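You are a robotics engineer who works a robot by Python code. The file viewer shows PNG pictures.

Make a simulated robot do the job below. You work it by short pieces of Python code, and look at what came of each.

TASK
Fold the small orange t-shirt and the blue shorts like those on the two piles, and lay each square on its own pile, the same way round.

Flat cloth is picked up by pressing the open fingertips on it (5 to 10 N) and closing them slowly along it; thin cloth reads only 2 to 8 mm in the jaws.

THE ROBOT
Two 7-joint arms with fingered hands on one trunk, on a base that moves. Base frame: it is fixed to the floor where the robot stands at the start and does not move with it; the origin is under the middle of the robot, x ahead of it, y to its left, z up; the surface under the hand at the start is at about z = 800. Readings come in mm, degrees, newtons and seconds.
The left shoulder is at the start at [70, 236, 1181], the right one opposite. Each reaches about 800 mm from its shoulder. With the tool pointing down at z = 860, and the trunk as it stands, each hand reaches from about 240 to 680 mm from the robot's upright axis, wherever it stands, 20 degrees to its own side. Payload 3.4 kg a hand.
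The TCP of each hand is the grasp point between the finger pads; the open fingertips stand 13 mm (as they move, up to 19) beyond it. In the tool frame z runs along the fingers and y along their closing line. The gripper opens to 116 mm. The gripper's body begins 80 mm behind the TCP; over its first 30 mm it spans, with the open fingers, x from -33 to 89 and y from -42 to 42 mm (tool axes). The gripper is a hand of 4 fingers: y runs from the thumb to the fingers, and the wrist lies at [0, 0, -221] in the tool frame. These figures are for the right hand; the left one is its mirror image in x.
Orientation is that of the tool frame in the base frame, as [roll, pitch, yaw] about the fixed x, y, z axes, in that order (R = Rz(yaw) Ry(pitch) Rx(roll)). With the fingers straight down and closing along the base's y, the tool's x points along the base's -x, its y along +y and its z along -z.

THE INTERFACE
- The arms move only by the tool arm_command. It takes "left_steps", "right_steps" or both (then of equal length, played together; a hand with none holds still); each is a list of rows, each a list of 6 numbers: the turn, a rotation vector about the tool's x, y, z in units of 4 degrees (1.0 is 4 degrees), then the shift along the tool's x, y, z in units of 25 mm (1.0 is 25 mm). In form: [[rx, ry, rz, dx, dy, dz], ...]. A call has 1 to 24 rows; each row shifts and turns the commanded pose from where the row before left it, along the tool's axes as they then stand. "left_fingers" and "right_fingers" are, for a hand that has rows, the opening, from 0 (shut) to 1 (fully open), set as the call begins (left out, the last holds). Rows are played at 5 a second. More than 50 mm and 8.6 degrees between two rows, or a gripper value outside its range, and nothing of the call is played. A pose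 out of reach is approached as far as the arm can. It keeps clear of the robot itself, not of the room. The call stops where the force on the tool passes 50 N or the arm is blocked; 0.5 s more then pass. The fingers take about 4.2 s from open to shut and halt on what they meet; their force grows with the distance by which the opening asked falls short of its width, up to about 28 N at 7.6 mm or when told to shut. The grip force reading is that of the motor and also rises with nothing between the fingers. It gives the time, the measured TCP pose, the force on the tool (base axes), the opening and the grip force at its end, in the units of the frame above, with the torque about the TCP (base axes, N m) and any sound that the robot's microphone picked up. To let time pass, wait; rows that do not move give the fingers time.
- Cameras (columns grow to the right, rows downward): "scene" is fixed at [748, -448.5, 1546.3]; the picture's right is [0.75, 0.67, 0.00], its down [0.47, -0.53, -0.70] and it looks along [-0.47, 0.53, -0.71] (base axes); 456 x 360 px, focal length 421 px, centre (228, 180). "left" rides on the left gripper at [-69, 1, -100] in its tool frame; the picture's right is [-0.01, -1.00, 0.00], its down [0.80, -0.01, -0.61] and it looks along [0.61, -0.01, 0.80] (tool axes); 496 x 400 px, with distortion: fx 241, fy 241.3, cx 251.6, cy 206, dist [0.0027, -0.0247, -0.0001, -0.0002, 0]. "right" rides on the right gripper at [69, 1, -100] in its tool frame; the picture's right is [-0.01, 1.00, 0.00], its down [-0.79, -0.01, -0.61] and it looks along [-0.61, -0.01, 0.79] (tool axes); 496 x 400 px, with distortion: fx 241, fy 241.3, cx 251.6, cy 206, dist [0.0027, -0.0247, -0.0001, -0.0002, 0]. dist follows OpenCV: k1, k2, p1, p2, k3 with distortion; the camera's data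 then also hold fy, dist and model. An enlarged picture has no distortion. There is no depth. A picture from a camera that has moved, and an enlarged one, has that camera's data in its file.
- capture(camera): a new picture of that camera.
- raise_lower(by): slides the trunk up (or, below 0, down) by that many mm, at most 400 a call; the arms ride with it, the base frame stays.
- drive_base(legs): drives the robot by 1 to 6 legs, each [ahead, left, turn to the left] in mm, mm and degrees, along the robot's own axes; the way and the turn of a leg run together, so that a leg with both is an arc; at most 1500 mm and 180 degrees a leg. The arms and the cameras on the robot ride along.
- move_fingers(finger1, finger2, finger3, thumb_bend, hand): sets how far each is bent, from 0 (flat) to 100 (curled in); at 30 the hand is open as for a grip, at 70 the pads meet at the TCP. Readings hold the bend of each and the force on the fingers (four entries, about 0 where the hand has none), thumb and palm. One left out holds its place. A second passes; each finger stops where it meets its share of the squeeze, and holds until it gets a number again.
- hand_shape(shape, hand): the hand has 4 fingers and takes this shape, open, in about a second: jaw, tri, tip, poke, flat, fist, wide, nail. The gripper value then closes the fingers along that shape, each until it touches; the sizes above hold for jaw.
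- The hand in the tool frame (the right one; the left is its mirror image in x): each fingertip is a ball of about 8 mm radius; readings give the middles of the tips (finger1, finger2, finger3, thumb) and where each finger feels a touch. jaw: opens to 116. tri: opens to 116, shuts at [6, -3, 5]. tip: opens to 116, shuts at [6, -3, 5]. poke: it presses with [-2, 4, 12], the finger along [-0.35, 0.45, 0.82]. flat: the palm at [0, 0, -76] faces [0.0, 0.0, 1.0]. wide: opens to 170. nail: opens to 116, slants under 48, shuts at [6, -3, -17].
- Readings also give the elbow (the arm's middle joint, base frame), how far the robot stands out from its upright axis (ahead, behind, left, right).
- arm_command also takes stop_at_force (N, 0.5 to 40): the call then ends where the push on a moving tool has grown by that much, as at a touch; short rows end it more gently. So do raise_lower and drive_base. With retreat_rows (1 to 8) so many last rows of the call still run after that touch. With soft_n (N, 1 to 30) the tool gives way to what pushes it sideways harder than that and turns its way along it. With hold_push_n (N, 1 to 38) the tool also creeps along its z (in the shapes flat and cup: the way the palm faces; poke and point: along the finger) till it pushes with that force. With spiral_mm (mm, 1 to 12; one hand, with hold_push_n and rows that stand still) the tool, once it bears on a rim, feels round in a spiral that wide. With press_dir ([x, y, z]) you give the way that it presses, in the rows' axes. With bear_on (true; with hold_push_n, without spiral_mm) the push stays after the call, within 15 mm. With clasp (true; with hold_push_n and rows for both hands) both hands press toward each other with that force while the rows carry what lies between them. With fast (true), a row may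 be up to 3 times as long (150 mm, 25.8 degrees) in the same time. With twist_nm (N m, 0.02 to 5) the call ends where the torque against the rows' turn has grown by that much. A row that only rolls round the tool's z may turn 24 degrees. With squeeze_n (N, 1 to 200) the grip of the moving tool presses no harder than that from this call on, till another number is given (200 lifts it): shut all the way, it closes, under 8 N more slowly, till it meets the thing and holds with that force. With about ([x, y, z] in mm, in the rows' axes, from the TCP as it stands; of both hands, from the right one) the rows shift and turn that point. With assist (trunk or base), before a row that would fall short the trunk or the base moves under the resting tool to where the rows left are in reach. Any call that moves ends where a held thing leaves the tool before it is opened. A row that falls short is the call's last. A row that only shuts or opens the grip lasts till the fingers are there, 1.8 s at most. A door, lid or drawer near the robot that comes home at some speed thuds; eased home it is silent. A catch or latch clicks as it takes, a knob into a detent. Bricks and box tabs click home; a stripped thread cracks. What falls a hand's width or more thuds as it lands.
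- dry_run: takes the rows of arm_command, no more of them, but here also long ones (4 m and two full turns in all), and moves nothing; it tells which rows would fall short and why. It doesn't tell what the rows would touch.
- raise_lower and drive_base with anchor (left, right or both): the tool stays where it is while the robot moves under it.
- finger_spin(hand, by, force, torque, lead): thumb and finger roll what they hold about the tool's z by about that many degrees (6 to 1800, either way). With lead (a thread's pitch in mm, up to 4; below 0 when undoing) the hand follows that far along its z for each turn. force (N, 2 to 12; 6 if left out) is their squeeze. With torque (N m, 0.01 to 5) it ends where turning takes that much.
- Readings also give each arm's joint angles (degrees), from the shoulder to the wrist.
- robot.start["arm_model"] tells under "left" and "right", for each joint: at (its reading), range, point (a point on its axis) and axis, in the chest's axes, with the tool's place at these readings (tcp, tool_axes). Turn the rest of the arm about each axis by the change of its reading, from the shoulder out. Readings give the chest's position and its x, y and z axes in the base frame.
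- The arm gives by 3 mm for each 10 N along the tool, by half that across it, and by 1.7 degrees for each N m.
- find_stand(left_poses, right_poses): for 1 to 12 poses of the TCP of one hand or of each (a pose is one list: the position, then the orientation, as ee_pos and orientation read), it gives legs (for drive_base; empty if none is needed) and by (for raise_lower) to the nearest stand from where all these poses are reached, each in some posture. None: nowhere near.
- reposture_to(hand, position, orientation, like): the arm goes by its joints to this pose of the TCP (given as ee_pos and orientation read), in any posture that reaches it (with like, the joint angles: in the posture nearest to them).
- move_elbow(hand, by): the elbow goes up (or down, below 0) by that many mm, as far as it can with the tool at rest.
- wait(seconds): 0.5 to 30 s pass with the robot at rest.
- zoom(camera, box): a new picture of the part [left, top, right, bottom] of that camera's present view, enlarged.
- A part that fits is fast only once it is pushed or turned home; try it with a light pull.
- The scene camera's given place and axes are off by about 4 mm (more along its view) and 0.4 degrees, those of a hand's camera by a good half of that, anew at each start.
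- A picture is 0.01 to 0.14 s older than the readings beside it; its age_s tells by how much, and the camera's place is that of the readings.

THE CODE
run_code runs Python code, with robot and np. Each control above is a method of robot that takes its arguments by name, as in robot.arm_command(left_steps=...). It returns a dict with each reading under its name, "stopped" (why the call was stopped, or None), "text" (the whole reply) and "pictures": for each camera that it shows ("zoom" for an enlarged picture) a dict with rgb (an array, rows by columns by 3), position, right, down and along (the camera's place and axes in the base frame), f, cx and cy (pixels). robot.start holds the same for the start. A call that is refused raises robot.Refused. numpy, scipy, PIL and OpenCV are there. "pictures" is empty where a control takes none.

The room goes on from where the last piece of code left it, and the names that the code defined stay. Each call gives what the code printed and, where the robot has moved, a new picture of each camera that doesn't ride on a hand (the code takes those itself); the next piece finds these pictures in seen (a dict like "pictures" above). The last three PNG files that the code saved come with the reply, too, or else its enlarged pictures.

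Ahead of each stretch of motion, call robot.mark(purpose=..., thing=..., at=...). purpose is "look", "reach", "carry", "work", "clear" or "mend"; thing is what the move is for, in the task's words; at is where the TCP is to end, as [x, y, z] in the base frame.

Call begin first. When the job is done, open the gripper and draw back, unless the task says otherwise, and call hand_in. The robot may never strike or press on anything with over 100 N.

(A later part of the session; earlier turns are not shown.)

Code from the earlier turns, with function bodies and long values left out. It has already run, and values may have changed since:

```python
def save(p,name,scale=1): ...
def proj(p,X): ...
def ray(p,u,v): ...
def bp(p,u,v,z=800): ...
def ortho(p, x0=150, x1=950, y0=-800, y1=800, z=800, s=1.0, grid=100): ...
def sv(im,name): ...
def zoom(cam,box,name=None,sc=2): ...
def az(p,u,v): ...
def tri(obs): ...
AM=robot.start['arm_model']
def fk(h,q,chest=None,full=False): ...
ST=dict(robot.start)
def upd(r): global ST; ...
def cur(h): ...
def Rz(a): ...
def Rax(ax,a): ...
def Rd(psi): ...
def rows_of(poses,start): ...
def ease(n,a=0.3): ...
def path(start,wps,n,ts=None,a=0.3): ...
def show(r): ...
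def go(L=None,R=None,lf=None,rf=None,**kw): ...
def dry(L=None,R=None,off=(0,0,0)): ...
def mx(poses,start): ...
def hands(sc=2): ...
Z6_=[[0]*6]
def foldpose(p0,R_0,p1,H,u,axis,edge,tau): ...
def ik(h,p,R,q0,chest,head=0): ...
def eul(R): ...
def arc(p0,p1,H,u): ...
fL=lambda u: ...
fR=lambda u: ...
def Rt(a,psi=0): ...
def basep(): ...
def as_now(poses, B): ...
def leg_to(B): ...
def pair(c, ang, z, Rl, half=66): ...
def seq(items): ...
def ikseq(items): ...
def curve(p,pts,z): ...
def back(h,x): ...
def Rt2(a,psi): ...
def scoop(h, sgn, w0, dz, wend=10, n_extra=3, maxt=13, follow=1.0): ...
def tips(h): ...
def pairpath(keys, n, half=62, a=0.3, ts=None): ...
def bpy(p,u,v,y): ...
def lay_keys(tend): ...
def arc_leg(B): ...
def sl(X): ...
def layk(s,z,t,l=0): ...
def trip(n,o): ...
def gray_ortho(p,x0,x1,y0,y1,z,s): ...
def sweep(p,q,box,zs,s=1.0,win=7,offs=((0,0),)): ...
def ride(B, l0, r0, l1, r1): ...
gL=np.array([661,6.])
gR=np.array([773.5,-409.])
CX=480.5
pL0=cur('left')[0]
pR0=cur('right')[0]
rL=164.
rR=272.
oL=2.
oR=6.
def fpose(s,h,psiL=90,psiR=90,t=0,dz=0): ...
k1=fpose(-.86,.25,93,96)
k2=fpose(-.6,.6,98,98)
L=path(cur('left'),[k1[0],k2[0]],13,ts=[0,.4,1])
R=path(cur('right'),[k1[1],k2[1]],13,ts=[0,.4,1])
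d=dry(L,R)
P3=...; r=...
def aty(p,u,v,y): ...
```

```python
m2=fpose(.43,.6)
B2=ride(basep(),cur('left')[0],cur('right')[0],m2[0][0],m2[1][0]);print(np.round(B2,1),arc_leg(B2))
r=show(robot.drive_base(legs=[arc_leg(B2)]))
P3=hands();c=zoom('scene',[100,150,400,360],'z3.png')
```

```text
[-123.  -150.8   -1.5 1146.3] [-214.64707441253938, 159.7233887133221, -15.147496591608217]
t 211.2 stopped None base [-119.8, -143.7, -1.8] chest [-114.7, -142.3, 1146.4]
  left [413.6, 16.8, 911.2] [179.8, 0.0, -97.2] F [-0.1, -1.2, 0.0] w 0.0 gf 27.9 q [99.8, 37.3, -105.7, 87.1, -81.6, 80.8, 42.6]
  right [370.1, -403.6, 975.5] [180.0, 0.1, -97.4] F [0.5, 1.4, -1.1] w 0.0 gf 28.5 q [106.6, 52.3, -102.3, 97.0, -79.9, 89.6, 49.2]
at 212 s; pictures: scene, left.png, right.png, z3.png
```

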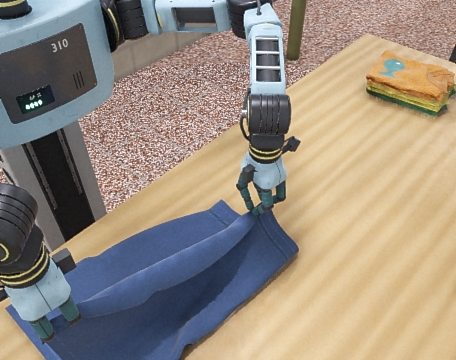

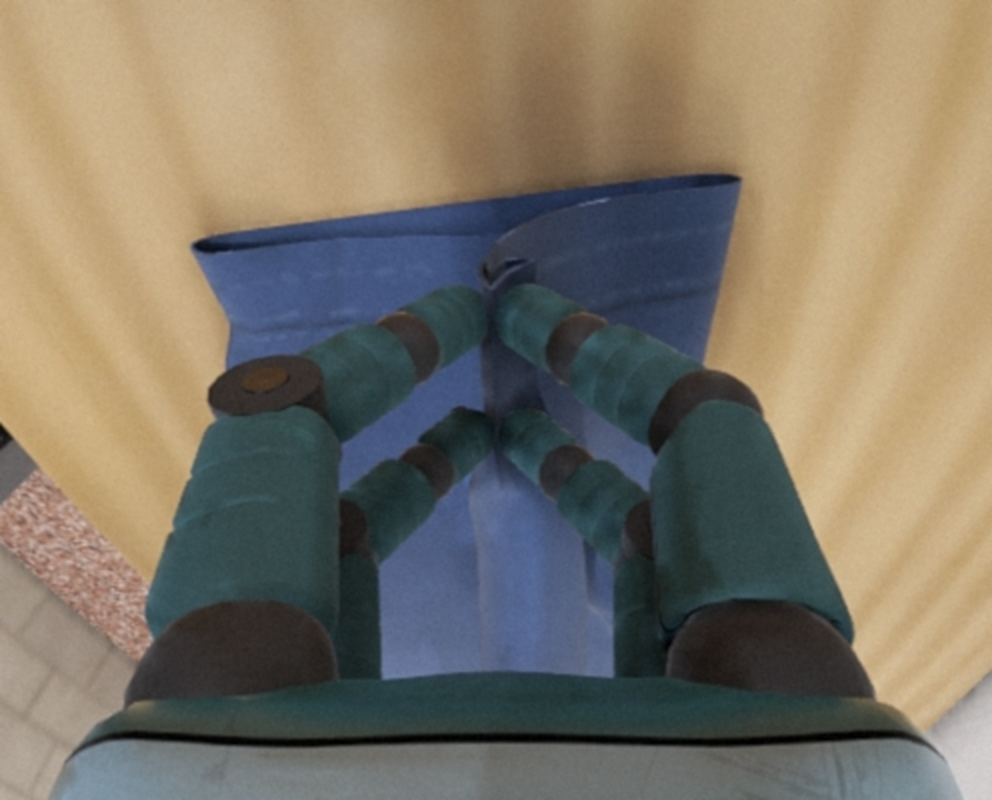

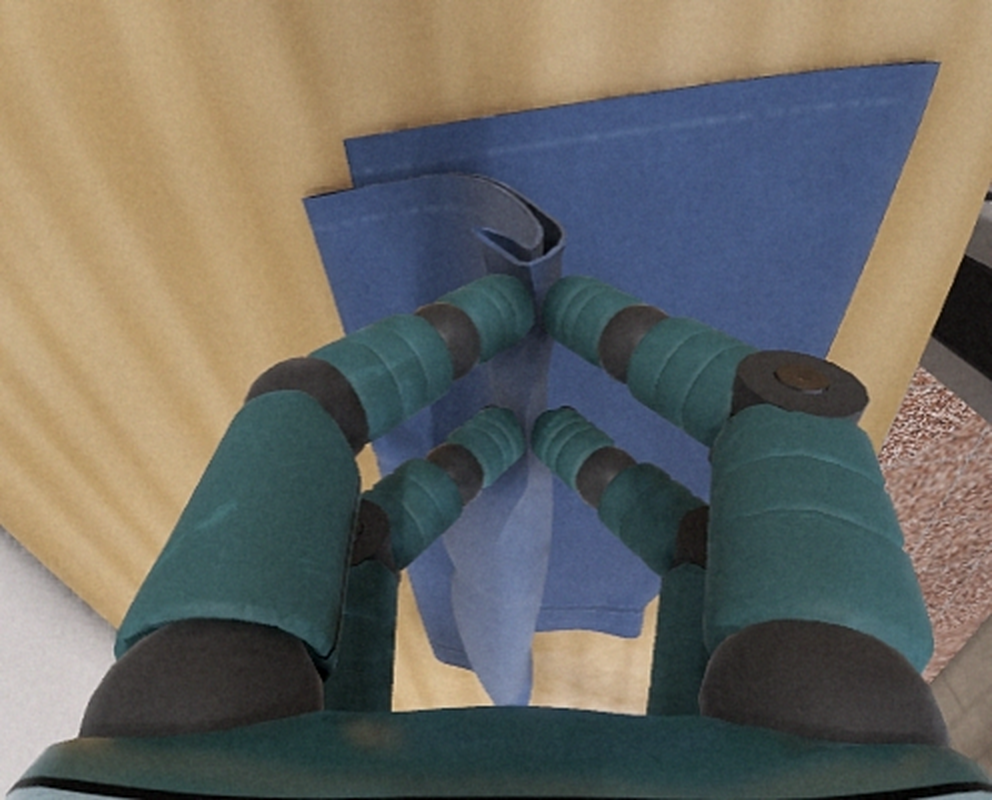

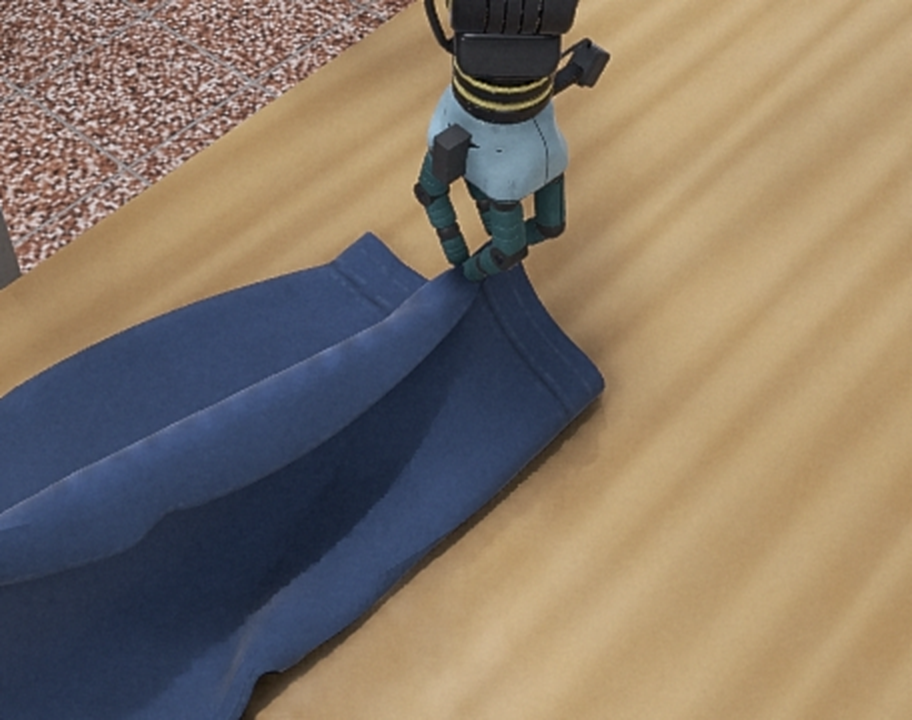

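```python
print('crease waist',bp(P3['left'],741/2,179/2,808),'near waist corner',bp(P3['left'],192/2,245/2,808))
print('M inner',bp(P3['right'],304/2,199/2,806),'S inner',bp(P3['right'],344/2,140/2,803),'S outer',bp(P3['right'],939/2,62/2,803))
print('scene crease',bp(c,604/2,385/2,808),bp(c,272/2,672/2,806),'near waist',bp(c,370/2,233/2,808))
sv(np.hstack([ortho(P3['left'],140,560,-300,70,z=806,s=1.6,grid=50),ortho(P3['right'],140,560,-470,-200,z=805,s=1.6,grid=50)]),'z1.png')
```

```text
crease waist [509.   33.8 808. ] near waist corner [283.4  34.5 808. ]
M inner [ 473.9 -422.8  806. ] S inner [ 444.7 -445.9  803. ] S outer [ 156.2 -443.7  803. ]
scene crease [511.   42.5 808. ] [ 482.5 -254.3  806. ] near waist [292.9  39.4 808. ]
at 212 s; pictures: z1.png
```

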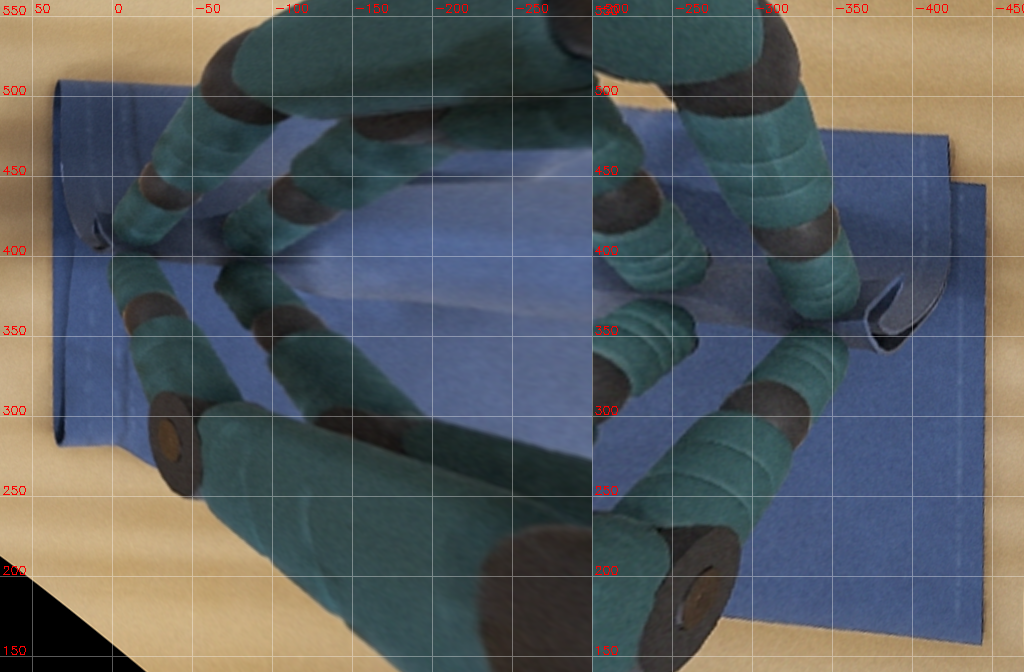

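```python
for te in(-30,-25,-20,-15,-10):
    k1=fpose(.75,.34,86,84,te*.6);k2=fpose(1,0,90,85,te,dz=21)
    L=path(cur('left'),[k1[0],k2[0]],15,ts=[0,.55,1]);R=path(cur('right'),[k1[1],k2[1]],15,ts=[0,.55,1])
    d=dry(L,R)
    if 'every row' in d['text']: break
print(te,k2[0][0],k2[1][0])
if 'every row' in d['text']:
    r=go(L,R)
    P3=hands();c=zoom('scene',[0,160,320,360],'z3.png')
```

```text
right hand would fall short: row 11, 12, 13, 14, 15 (row 11: joint 4 at its end (1 is at the shoulder); short by 17.0 mm and 2.0 degrees; the last pose is in reach with the trunk moved by 100.0 mm; with assist the robot looks for a place from which the rows are in reach)
right hand would fall short: row 12, 13, 14, 15 (row 12: joint 4 at its end (1 is at the shoulder); short by 18.0 mm and 2.0 degrees; the last pose is in reach with the trunk moved by 50.0 mm; with assist the robot looks for a place from which the rows are in reach)
right hand would fall short: row 13, 14 (row 13: joint 4 at its end (1 is at the shoulder); short by 13.0 mm and 1.0 degrees; the last pose is in reach with the trunk moved by 50.0 mm; with assist the robot looks for a place from which the rows are in reach)
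every row is in reach
-15 [318.5   6.1 836. ] [ 214.5 -409.7  836. ]
t 215.4 stopped None base [-119.9, -143.6, -1.8] chest [-115.2, -142.6, 1144.8]
  left [318.2, 5.6, 836.1] [-165.3, 0.0, -90.1] F [-0.3, -2.5, 0.1] w 0.0 gf 27.6 q [97.0, 49.2, -115.9, 123.2, -113.2, 67.4, 81.7]
  right [215.8, -409.9, 835.4] [-165.3, 0.0, -95.2] F [1.6, 3.3, 0.6] w 0.0 gf 28.3 q [91.0, 82.8, -115.4, 144.2, -124.6, 70.6, 71.5]
   > left joints allow a turn about the tool's z of: [260.0, -90.0]
   > right joints allow a turn about the tool's z of: [100.0, -240.0]
at 215 s; pictures: scene, left.png, right.png, z3.png
```

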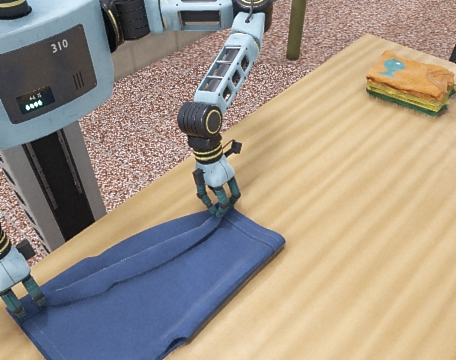

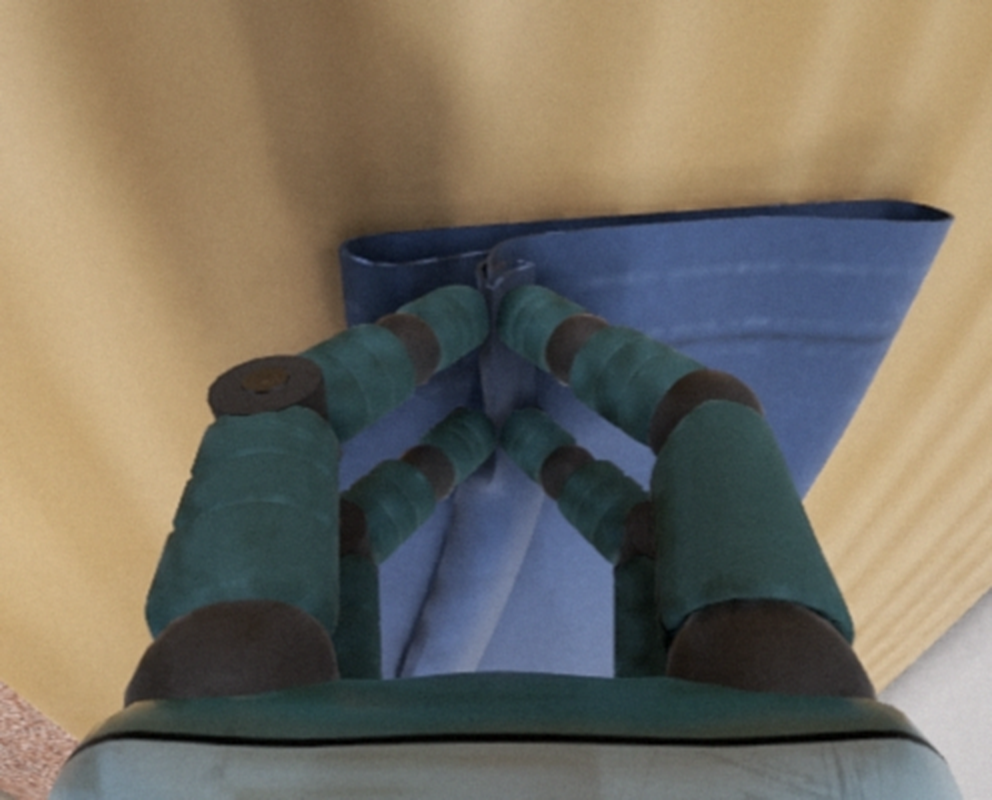

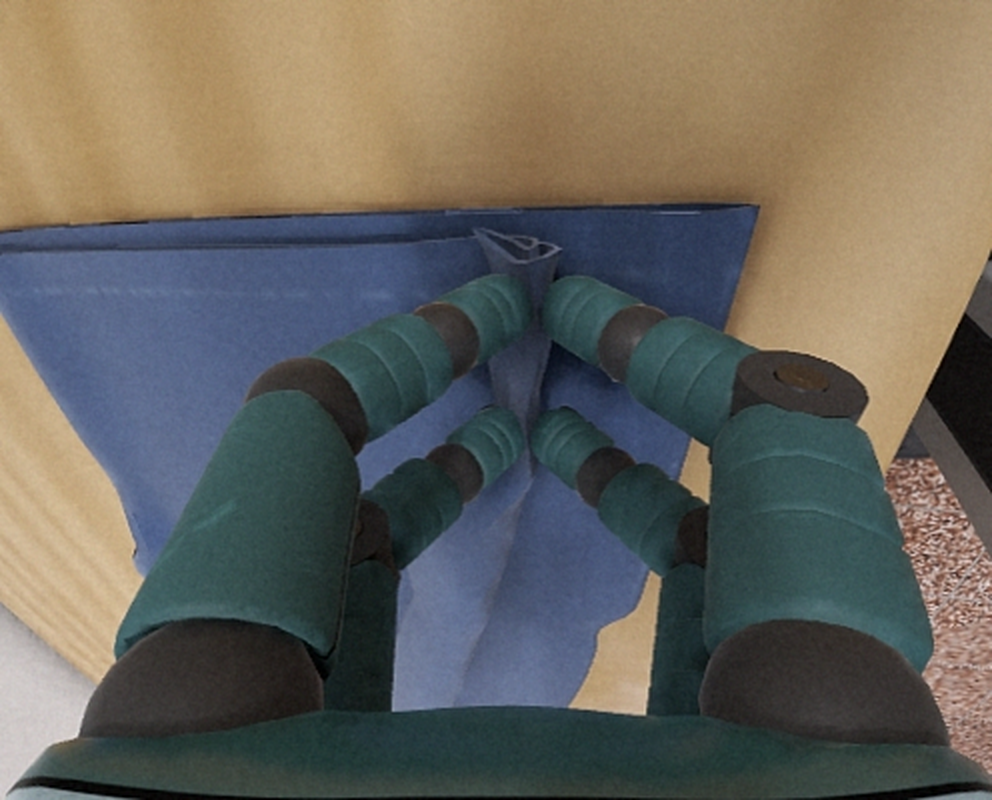

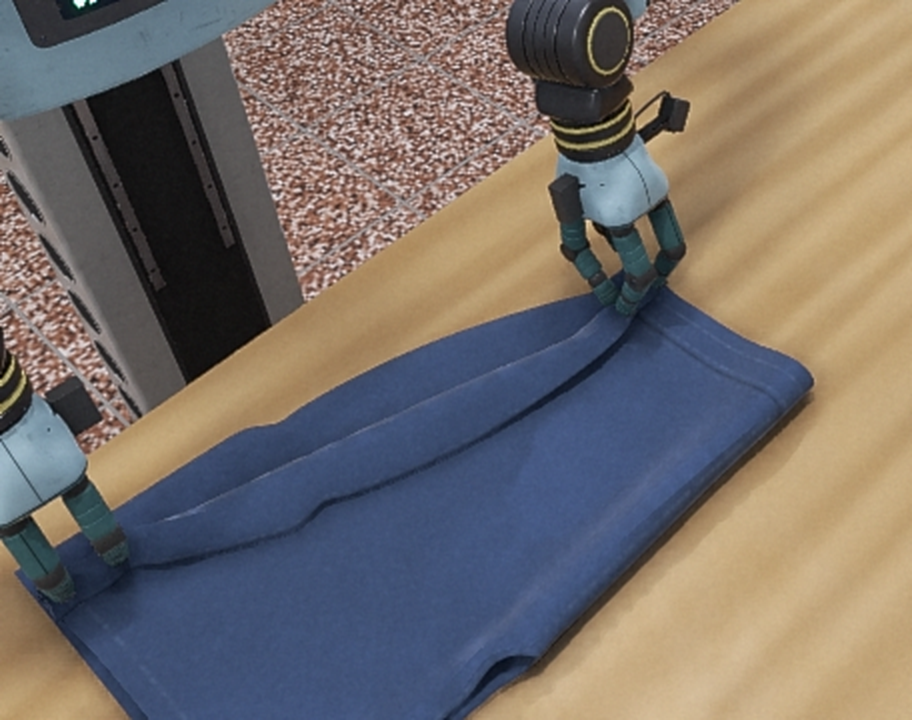

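```python
print('crease waist',bp(P3['left'],953/2,218/2,810),bp(P3['left'],810/2,493/2,810),'near waist corner',bp(P3['left'],340/2,250/2,808))
print('S outer',bp(P3['right'],760/2,205/2,803),'M hem',bp(P3['right'],2/2,254/2,806),bp(P3['right'],400/2,242/2,812),'S hem',bp(P3['right'],2/2,232/2,802),'crotch',bp(P3['right'],135/2,560/2,806))
print('scene crease',bp(c,814/2,384/2,810),bp(c,541/2,658/2,808))
for u,v in [(130,568),(300,522),(325,502),(480,440),(600,360)]: print('edge',bp(c,u/2,v/2,818))
for u,v in [(165,520),(330,445),(480,378),(570,335)]: print('fold',bp(c,u/2,v/2,820))
sv(np.hstack([ortho(P3['left'],140,560,-300,70,z=808,s=1.6,grid=50),ortho(P3['right'],140,560,-470,-200,z=806,s=1.6,grid=50)]),'z1.png')
sv(ortho(c,120,540,-480,80,z=812,s=1.7,grid=50),'z2.png')
```

```text
crease waist [484.7  31.5 810. ] [ 487.5 -104.3  810. ] near waist corner [284.1  34.4 808. ]
S outer [ 158.7 -444.1  803. ] M hem [ 426.2 -438.6  806. ] [ 248.3 -439.8  812. ] S hem [ 425.4 -446.1  802. ] crotch [ 503.8 -228.4  806. ]
scene crease [479.1  39.1 810. ] [ 476.  -246.7  808. ]
edge [ 234.3 -386.8  818. ]
edge [ 290.1 -291.6  818. ]
edge [ 290.4 -270.8  818. ]
edge [ 332.6 -165.6  818. ]
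edge [347.5 -56.2 818. ]
fold [ 221.9 -352.   820. ]
fold [ 257.1 -240.4  820. ]
fold [ 293.3 -129.2  820. ]
fold [314.8 -55.2 820. ]
at 215 s; pictures: z1.png, z2.png
```

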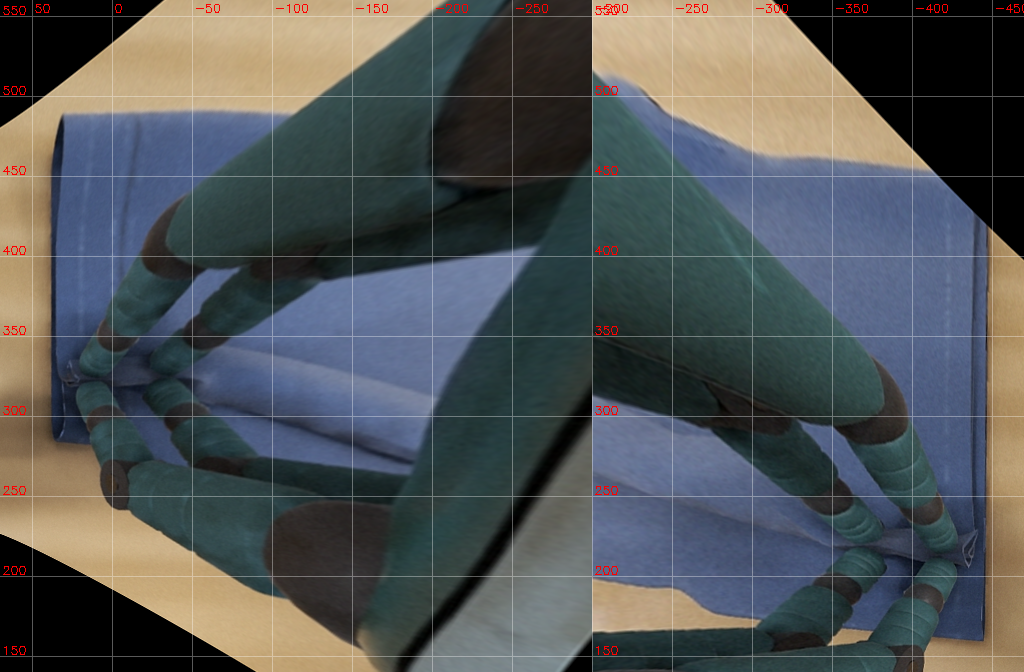

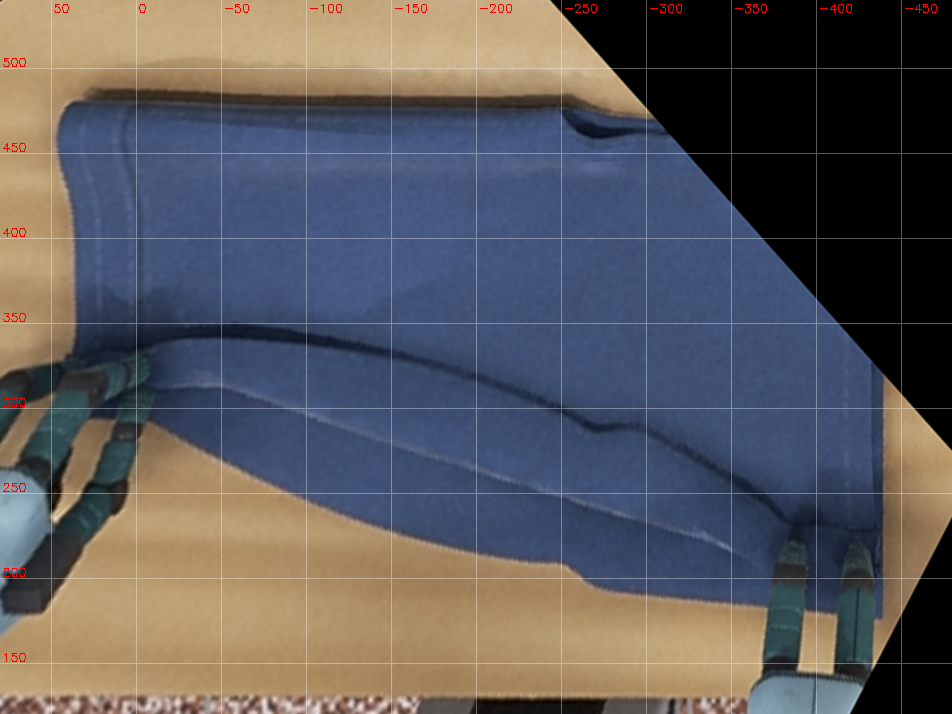

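```python
robot.mark(purpose='clear',thing='blue shorts: far leg laid on near leg',at=[150,-410,865])
pl,Rl=cur('left');pr,Rr=cur('right')
def rel(p,R,psi,z,xe):
    W=[(p+[-3,0,-1],Rt2(-10,psi)),((p[0]-15,p[1],z+2),Rt2(2,psi)),((p[0]-30,p[1],z),Rt2(6,psi)),((xe,p[1],z),Rt2(6,psi)),((xe-8,p[1],z+12),Rt2(6,psi)),((xe-4,p[1],868),Rt2(6,psi))]
    return path((p,R),W,19,ts=[0,.12,.3,.46,.72,.83,1],a=0.1)
L=rel(pl,Rl,90,831,266);R=rel(pr,Rr,85,828,156)
print(mx(L,cur('left')),mx(R,cur('right')))
d=dry(L,R)
if 'every row' in d['text']:
    r=go(L,R,lf=28/116,rf=28/116)
    P3=hands();c=zoom('scene',[0,160,320,360],'z3.png')
```

```text
(np.float64(3.8), np.float64(8.8)) (np.float64(3.8), np.float64(9.7))
every row is in reach
t 220.6 stopped None base [-119.9, -143.6, -1.8] chest [-115.3, -142.7, 1146.2]
  left [263.1, 5.4, 867.3] [174.0, 0.1, -90.1] F [-0.3, 0.1, 0.3] w 29.0 gf 0.1 q [98.0, 49.3, -109.6, 119.7, -86.5, 77.7, 70.2]
  right [151.6, -410.6, 867.7] [174.0, 0.0, -94.6] F [-0.3, 0.3, 0.2] w 28.7 gf 0.1 q [96.4, 84.2, -110.8, 143.5, -96.1, 83.7, 62.3]
   > left joints allow a turn about the tool's z of: [240.0, -100.0]
   > right joints allow a turn about the tool's z of: [110.0, -230.0]
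at 221 s; pictures: scene, left.png, right.png, z3.png
```

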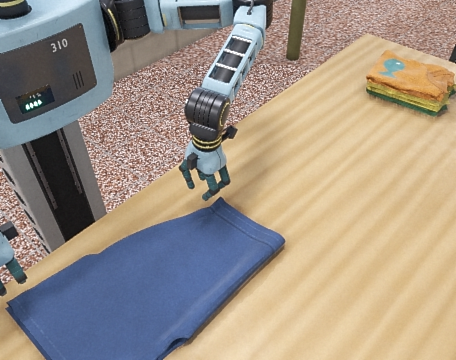

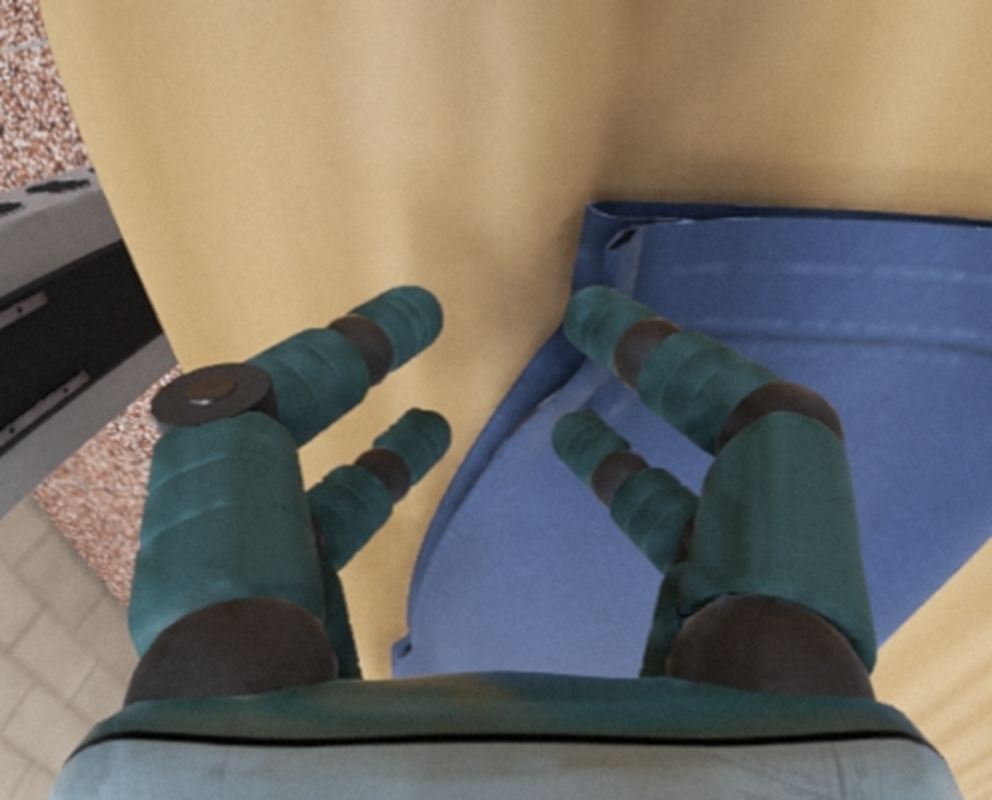

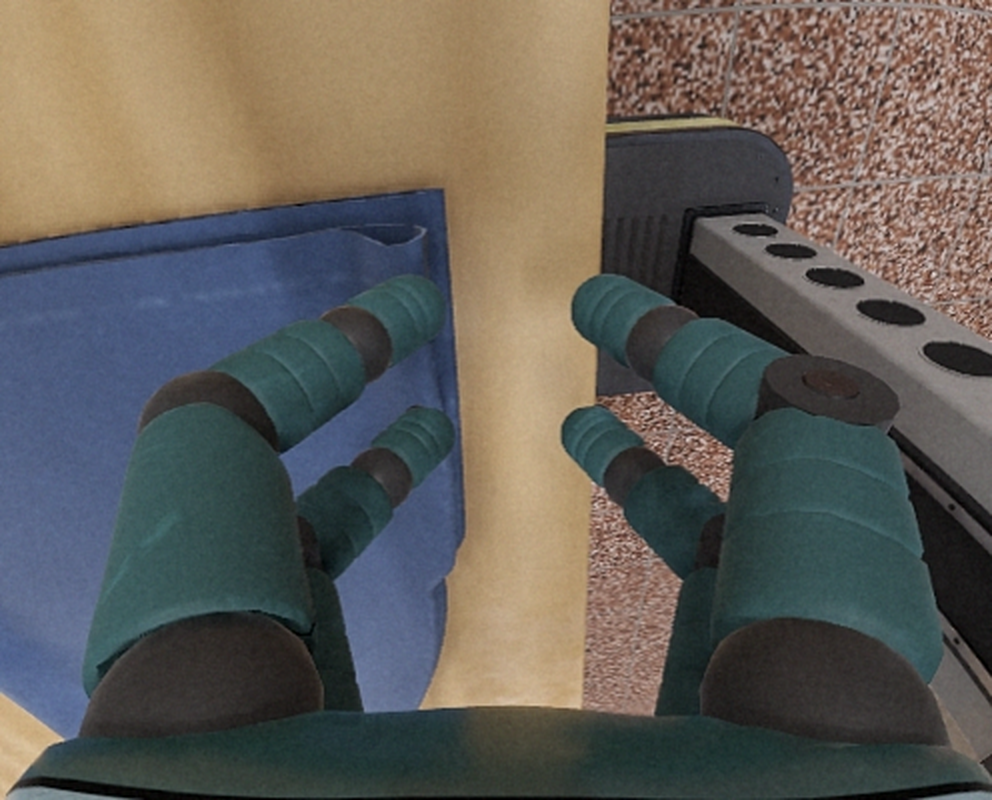

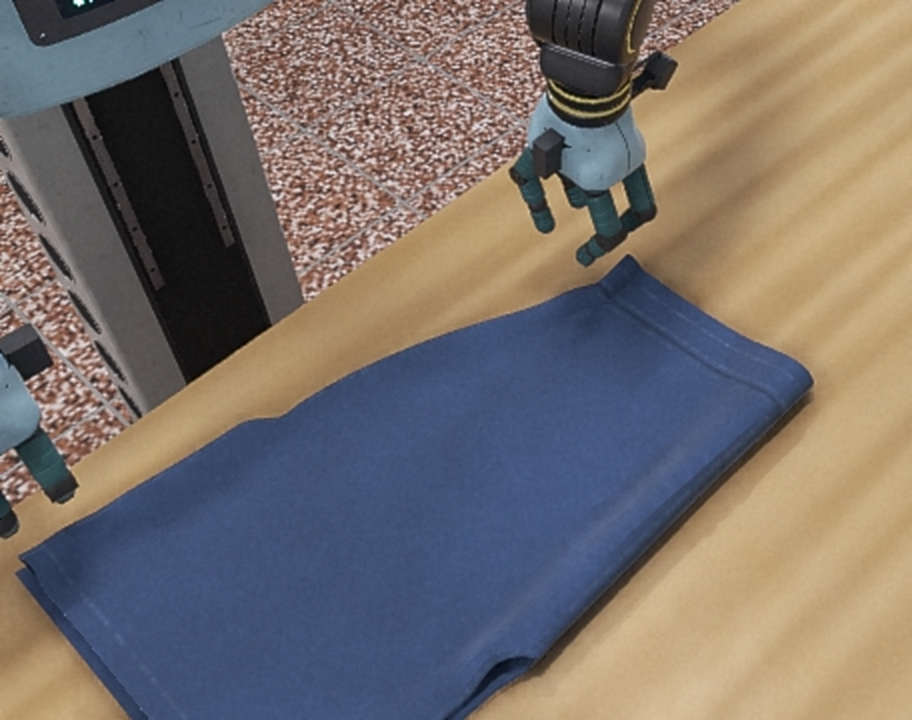

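```python
print('S outer',bp(P3['right'],443/2,189/2,803),'M outer',bp(P3['right'],426/2,229/2,810),'M hem',bp(P3['right'],2/2,278/2,807),'S hem',bp(P3['right'],2/2,247/2,802))
print('waist S',bp(P3['left'],588/2,207/2,808),'waist M',bp(P3['left'],607/2,245/2,814),bp(P3['left'],900/2,220/2,810))
def hp(y,z,t,xl=412,xr=208,pl=0,pr=0): return (np.array([xl,y,z],float),Rt2(t,pl)),(np.array([xr,y,z],float),Rt2(t,pr))
def margin(items,q0=None):
    out=[]
    for k,h in enumerate(('left','right')):
        q=np.array(ST[h+'_joint angles']);lo,hi=np.array(AM[h]['range']).T;m=99;e=0;qs=[]
        for B,pr in items:
            q,e1,e2=ik(h,*pr[k],q,(B[0],B[1],B[3]),B[2]);m=min(m,np.minimum(q-lo,hi-q).min());e=max(e,e1+e2);qs.append(q)
        out.append((round(m),e,np.round(np.max(qs,0))[[1,3,6]]))
    return out
for hd in(-10,-20,-30):
  for bx in(-140,-100):
    for by in(-330,-250,-170):
        B3=(bx,by,hd,1146);B4=(bx,by+200,hd,1146)
        it=[(B3,hp(-421,850,4)),(B3,hp(-421,817,4)),(B3,hp(-325,931,-4)),(B4,hp(-17,842,-15)),(B4,hp(30,835,8)),(B4,hp(-190,820,4,440,250))]
        print(hd,bx,by,margin(it))
```

```text
S outer [ 160.9 -444.6  803. ] M outer [ 168.  -435.1  810. ] M hem [ 305.4 -437.5  807. ] S hem [ 303.5 -445.7  802. ]
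waist S [283.6  35.  808. ] waist M [290.3  25.5 814. ] [375.4  35.8 810. ]
-10 -140 -330 [(18, 0, array([ 50.,  88., -30.])), (1, np.float64(19.7), array([ 28., 115., 171.]))]
-10 -140 -250 [(1, np.float64(19.8), array([ 37.,  83., -29.])), (1, 0, array([ 44., 121., 171.]))]
-10 -140 -170 [(1, np.float64(56.9), array([ 23.,  72., -30.])), (1, 0, array([ 58., 122., 171.]))]
-10 -100 -330 [(25, 0, array([ 55.,  99., -22.])), (1, np.float64(19.9), array([ 31., 124., 171.]))]
-10 -100 -250 [(1, np.float64(3.9), array([ 42.,  94., -20.])), (1, np.float64(10.7), array([ 48., 130., 171.]))]
-10 -100 -170 [(1, np.float64(43.0), array([ 28.,  85., -21.])), (1, np.float64(10.9), array([ 64., 131., 171.]))]
-20 -140 -330 [(33, 0, array([ 68.,  99., -22.])), (1, np.float64(50.0), array([ 15., 105., 168.]))]
-20 -140 -250 [(16, 0, array([ 55.,  95., -21.])), (1, np.float64(4.7), array([ 29., 110., 164.]))]
-20 -140 -170 [(1, np.float64(71.6), array([ -3.,  12., -35.])), (4, 0, array([ 42., 111., 168.]))]
-20 -100 -330 [(34, 0, array([ 73., 110., -13.])), (1, np.float64(44.4), array([ 18., 114., 171.]))]
-20 -100 -250 [(24, 0, array([ 59., 106., -13.])), (1, 0, array([ 34., 120., 171.]))]
-20 -100 -170 [(1, np.float64(13.600000000000001), array([ 45.,  98., -13.])), (1, 0, array([ 48., 121., 171.]))]
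-30 -140 -330 [(33, 0, array([ 86., 108., -14.])), (1, np.float64(78.1), array([  2.,  94., 162.]))]
-30 -140 -250 [(33, 0, array([ 73., 106., -16.])), (1, np.float64(34.7), array([ 15.,  99., 159.]))]
-30 -140 -170 [(1, np.float64(95.4), array([  9.,  13., -35.])), (1, 0, array([ 27., 100., 159.]))]
-30 -100 -330 [(26, 0, array([ 92., 118.,  -6.])), (1, np.float64(70.4), array([  6., 105., 167.]))]
-30 -100 -250 [(29, 0, array([ 77., 115.,  -8.])), (1, np.float64(25.700000000000003), array([ 21., 110., 163.]))]
-30 -100 -170 [(22, 0, array([ 62., 109.,  -7.])), (5, 0, array([ 33., 110., 167.]))]
at 221 s; pictures: none, as the robot has not moved
```

```python
def Rb(t,psi,flip=False):
    # t>0 lowers the -y side of the (unflipped) closing line
    return Rt2(t,psi)*Rz(180) if flip else Rt2(t,psi)
def hp(y,z,t,xl=412,xr=208): return (np.array([xl,y,z],float),Rb(t,0)),(np.array([xr,y,z],float),Rb(t,0,True))
def margin(items):
    out=[]
    for k,h in enumerate(('left','right')):
        q=np.array(ST[h+'_joint angles']);lo,hi=np.array(AM[h]['range']).T;m=99;e=0;qs=[]
        if h=='right': q[6]=-20
        for B,pr in items:
            q,e1,e2=ik(h,*pr[k],q,(B[0],B[1],B[3]),B[2]);m=min(m,np.minimum(q-lo,hi-q).min());e=max(e,e1+e2);qs.append(q)
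        out.append((round(m),float(round(e)),np.round(np.min(qs,0))[[1,3,6]].tolist(),np.round(np.max(qs,0))[[1,3,6]].tolist()))
    return out
for hd in(-10,-20,-30):
  for bx in(-140,-100):
    for by in(-330,-270,-210):
        B3=(bx,by,hd,1146);B4=(bx,by+200,hd,1146)
        it=[(B3,hp(-421,850,4)),(B3,hp(-421,817,4)),(B3,hp(-325,931,-4)),(B4,hp(-17,842,-15)),(B4,hp(30,835,8)),(B4,hp(-190,820,4,440,250))]
        print(hd,bx,by,margin(it))
```

```text
-10 -140 -330 [(18, 0.0, [-5.0, 36.0, -45.0], [50.0, 88.0, -30.0]), (1, 20.0, [-22.0, 70.0, -21.0], [28.0, 115.0, -4.0])]
-10 -140 -270 [(1, 12.0, [-22.0, 11.0, -47.0], [41.0, 84.0, -29.0]), (5, 0.0, [-18.0, 76.0, -22.0], [40.0, 120.0, -4.0])]
-10 -140 -210 [(1, 38.0, [-22.0, 16.0, -41.0], [30.0, 78.0, -30.0]), (17, 0.0, [-6.0, 90.0, -30.0], [51.0, 122.0, -4.0])]
-10 -100 -330 [(25, 0.0, [2.0, 57.0, -39.0], [55.0, 99.0, -22.0]), (1, 16.0, [-22.0, 77.0, -15.0], [30.0, 124.0, 3.0])]
-10 -100 -270 [(7, 0.0, [-16.0, 33.0, -34.0], [46.0, 96.0, -20.0]), (6, 0.0, [-17.0, 85.0, -15.0], [43.0, 129.0, 4.0])]
-10 -100 -210 [(1, 23.0, [-22.0, 21.0, -36.0], [35.0, 90.0, -21.0]), (13, 0.0, [-5.0, 99.0, -24.0], [56.0, 131.0, 4.0])]
-20 -140 -330 [(33, 0.0, [16.0, 62.0, -42.0], [68.0, 99.0, -22.0]), (1, 50.0, [-22.0, 75.0, -27.0], [15.0, 105.0, -12.0])]
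-20 -140 -270 [(24, 0.0, [1.0, 42.0, -35.0], [59.0, 97.0, -22.0]), (1, 16.0, [-22.0, 74.0, -34.0], [26.0, 109.0, -15.0])]
-20 -140 -210 [(1, 80.0, [-20.0, 3.0, -73.0], [2.0, 11.0, -38.0]), (5, 0.0, [-18.0, 80.0, -36.0], [36.0, 111.0, -12.0])]
-20 -100 -330 [(34, 0.0, [20.0, 75.0, -36.0], [73.0, 110.0, -13.0]), (1, 44.0, [-22.0, 80.0, -21.0], [18.0, 114.0, -5.0])]
-20 -100 -270 [(29, 0.0, [6.0, 60.0, -28.0], [63.0, 107.0, -14.0]), (1, 9.0, [-22.0, 80.0, -29.0], [30.0, 119.0, -7.0])]
-20 -100 -210 [(10, 0.0, [-13.0, 31.0, -28.0], [52.0, 102.0, -13.0]), (7, 0.0, [-16.0, 90.0, -30.0], [41.0, 121.0, -4.0])]
-30 -140 -330 [(33, 0.0, [35.0, 78.0, -42.0], [86.0, 108.0, -14.0]), (1, 78.0, [-22.0, 76.0, -37.0], [2.0, 94.0, -18.0])]
-30 -140 -270 [(33, 0.0, [22.0, 65.0, -33.0], [77.0, 107.0, -16.0]), (1, 46.0, [-22.0, 77.0, -40.0], [12.0, 98.0, -20.0])]
-30 -140 -210 [(29, 0.0, [6.0, 44.0, -26.0], [66.0, 103.0, -15.0]), (1, 13.0, [-22.0, 76.0, -48.0], [21.0, 100.0, -23.0])]
-30 -100 -330 [(26, 0.0, [37.0, 89.0, -37.0], [92.0, 118.0, -6.0]), (1, 70.0, [-22.0, 85.0, -31.0], [6.0, 105.0, -13.0])]
-30 -100 -270 [(28, 0.0, [24.0, 77.0, -26.0], [81.0, 116.0, -7.0]), (1, 37.0, [-22.0, 83.0, -35.0], [17.0, 109.0, -15.0])]
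-30 -100 -210 [(31, 0.0, [11.0, 59.0, -18.0], [70.0, 113.0, -7.0]), (1, 3.0, [-22.0, 82.0, -43.0], [27.0, 111.0, -19.0])]
at 221 s; pictures: none, as the robot has not moved
```

```python
for B3 in[(-90,-265,-17,1146),(-85,-270,-14,1146),(-100,-255,-18,1146)]:
    B4=(B3[0],B3[1]+222,B3[2],1146);print(B3)
    it=[(B3,hp(-421,850,4)),(B3,hp(-421,815,5)),(B3,hp(-403,815,9)),(B3,hp(-335,922,-3)),(B4,hp(-113,922,-3)),(B4,hp(-17,842,-15)),(B4,hp(32,835,8)),(B4,hp(-195,850,4,440,250)),(B4,hp(-195,817,4,440,250)),(B4,hp(-175,817,9,440,250))]
    L,R=seq(it)
    mid=as_now([(np.array([180,-480,860.]),Rd(125))],B3)
    dry([L[0]]+L,mid+R);print(margin(it))
for z in(200,300): print(z,bp(P3['right'],660/2,120/2,z),bp(P3['right'],793/2,190/2,z))
```

```text
(-90, -265, -17, 1146)
every row is in reach
[(21, 0.0, [-2.0, 45.0, -25.0], [54.0, 105.0, -13.0]), (4, 0.0, [-19.0, 87.0, -24.0], [35.0, 124.0, -0.0])]
(-85, -270, -14, 1146)
every row is in reach
[(16, 0.0, [-7.0, 42.0, -27.0], [50.0, 103.0, -14.0]), (6, 0.0, [-17.0, 90.0, -20.0], [39.0, 128.0, 3.0])]
(-100, -255, -18, 1146)
every row is in reach
[(18, 0.0, [-5.0, 38.0, -28.0], [53.0, 102.0, -14.0]), (5, 0.0, [-18.0, 87.0, -27.0], [35.0, 122.0, -3.0])]
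200 [-140.1 -370.1  200. ] [-369.7 -251.5  200. ]
300 [-101.6 -384.4  300. ] [-301.3 -281.3  300. ]
at 221 s; pictures: scene
```

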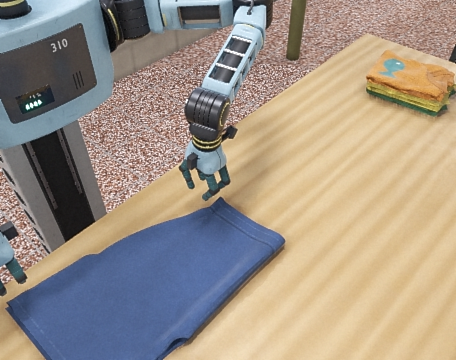

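```python
robot.mark(purpose='reach',thing='blue shorts: leg hems',at=[412,-421,817])
r=show(robot.drive_base(legs=[arc_leg((-88,-264,-15.5))]))
l,rr=hp(-421,850,4.5)
L=path(cur('left'),[((375,-340,885),Rt2(4,35)),l],20,a=0.25);R=path(cur('right'),[((160,-490,880),Rt2(0,125)),rr],20,a=0.25)
print(mx(L,cur('left')),mx(R,cur('right')), min(np.linalg.norm(a[0]-b[0]) for a,b in zip(L,R)))
d=dry(L,R)
if 'every row' in d['text'] and mx(R,cur('right'))[0]<8.5:
    r=go(L,R,lf=40/116,rf=40/116)
    P3=hands()
    sv(np.hstack([ortho(P3['left'],320,520,-520,-330,z=805,s=2.5,grid=20),ortho(P3['right'],120,320,-520,-330,z=805,s=2.5,grid=20)]),'z1.png')
```

```text
t 222.3 stopped None base [-88.0, -267.0, -15.4] chest [-82.8, -265.6, 1146.2]
  left [319.5, -209.9, 867.0] [174.0, 0.2, -103.7] F [0.0, 0.1, 0.1] w 29.0 gf 0.0 q [98.0, 49.3, -109.6, 119.7, -86.6, 77.7, 70.2]
  right [113.9, -587.9, 866.9] [174.0, 0.0, -108.2] F [-0.2, -0.2, -0.5] w 28.7 gf 0.1 q [96.3, 84.2, -110.9, 143.5, -96.2, 83.6, 62.3]
(np.float64(5.0), np.float64(15.8)) (np.float64(7.0), np.float64(13.3)) 204.0
every row is in reach
t 227.0 stopped None base [-87.9, -267.1, -15.4] chest [-81.7, -264.8, 1146.4]
  left [411.8, -420.5, 849.6] [175.4, -0.1, -179.9] F [-0.8, -0.2, -0.1] w 40.6 gf 0.1 q [88.3, -1.3, -103.0, 57.6, -85.8, 82.4, -15.9]
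  right [208.1, -420.2, 850.0] [-175.6, 0.0, -0.1] F [0.0, 0.6, -0.5] w 40.0 gf 0.1 q [91.8, 38.4, -107.0, 128.5, -97.9, 72.5, -14.7]
   > left joints allow a turn about the tool's z of: [150.0, -190.0]
   > right joints allow a turn about the tool's z of: [190.0, -150.0]
at 227 s; pictures: scene, left.png, right.png, z1.png
```

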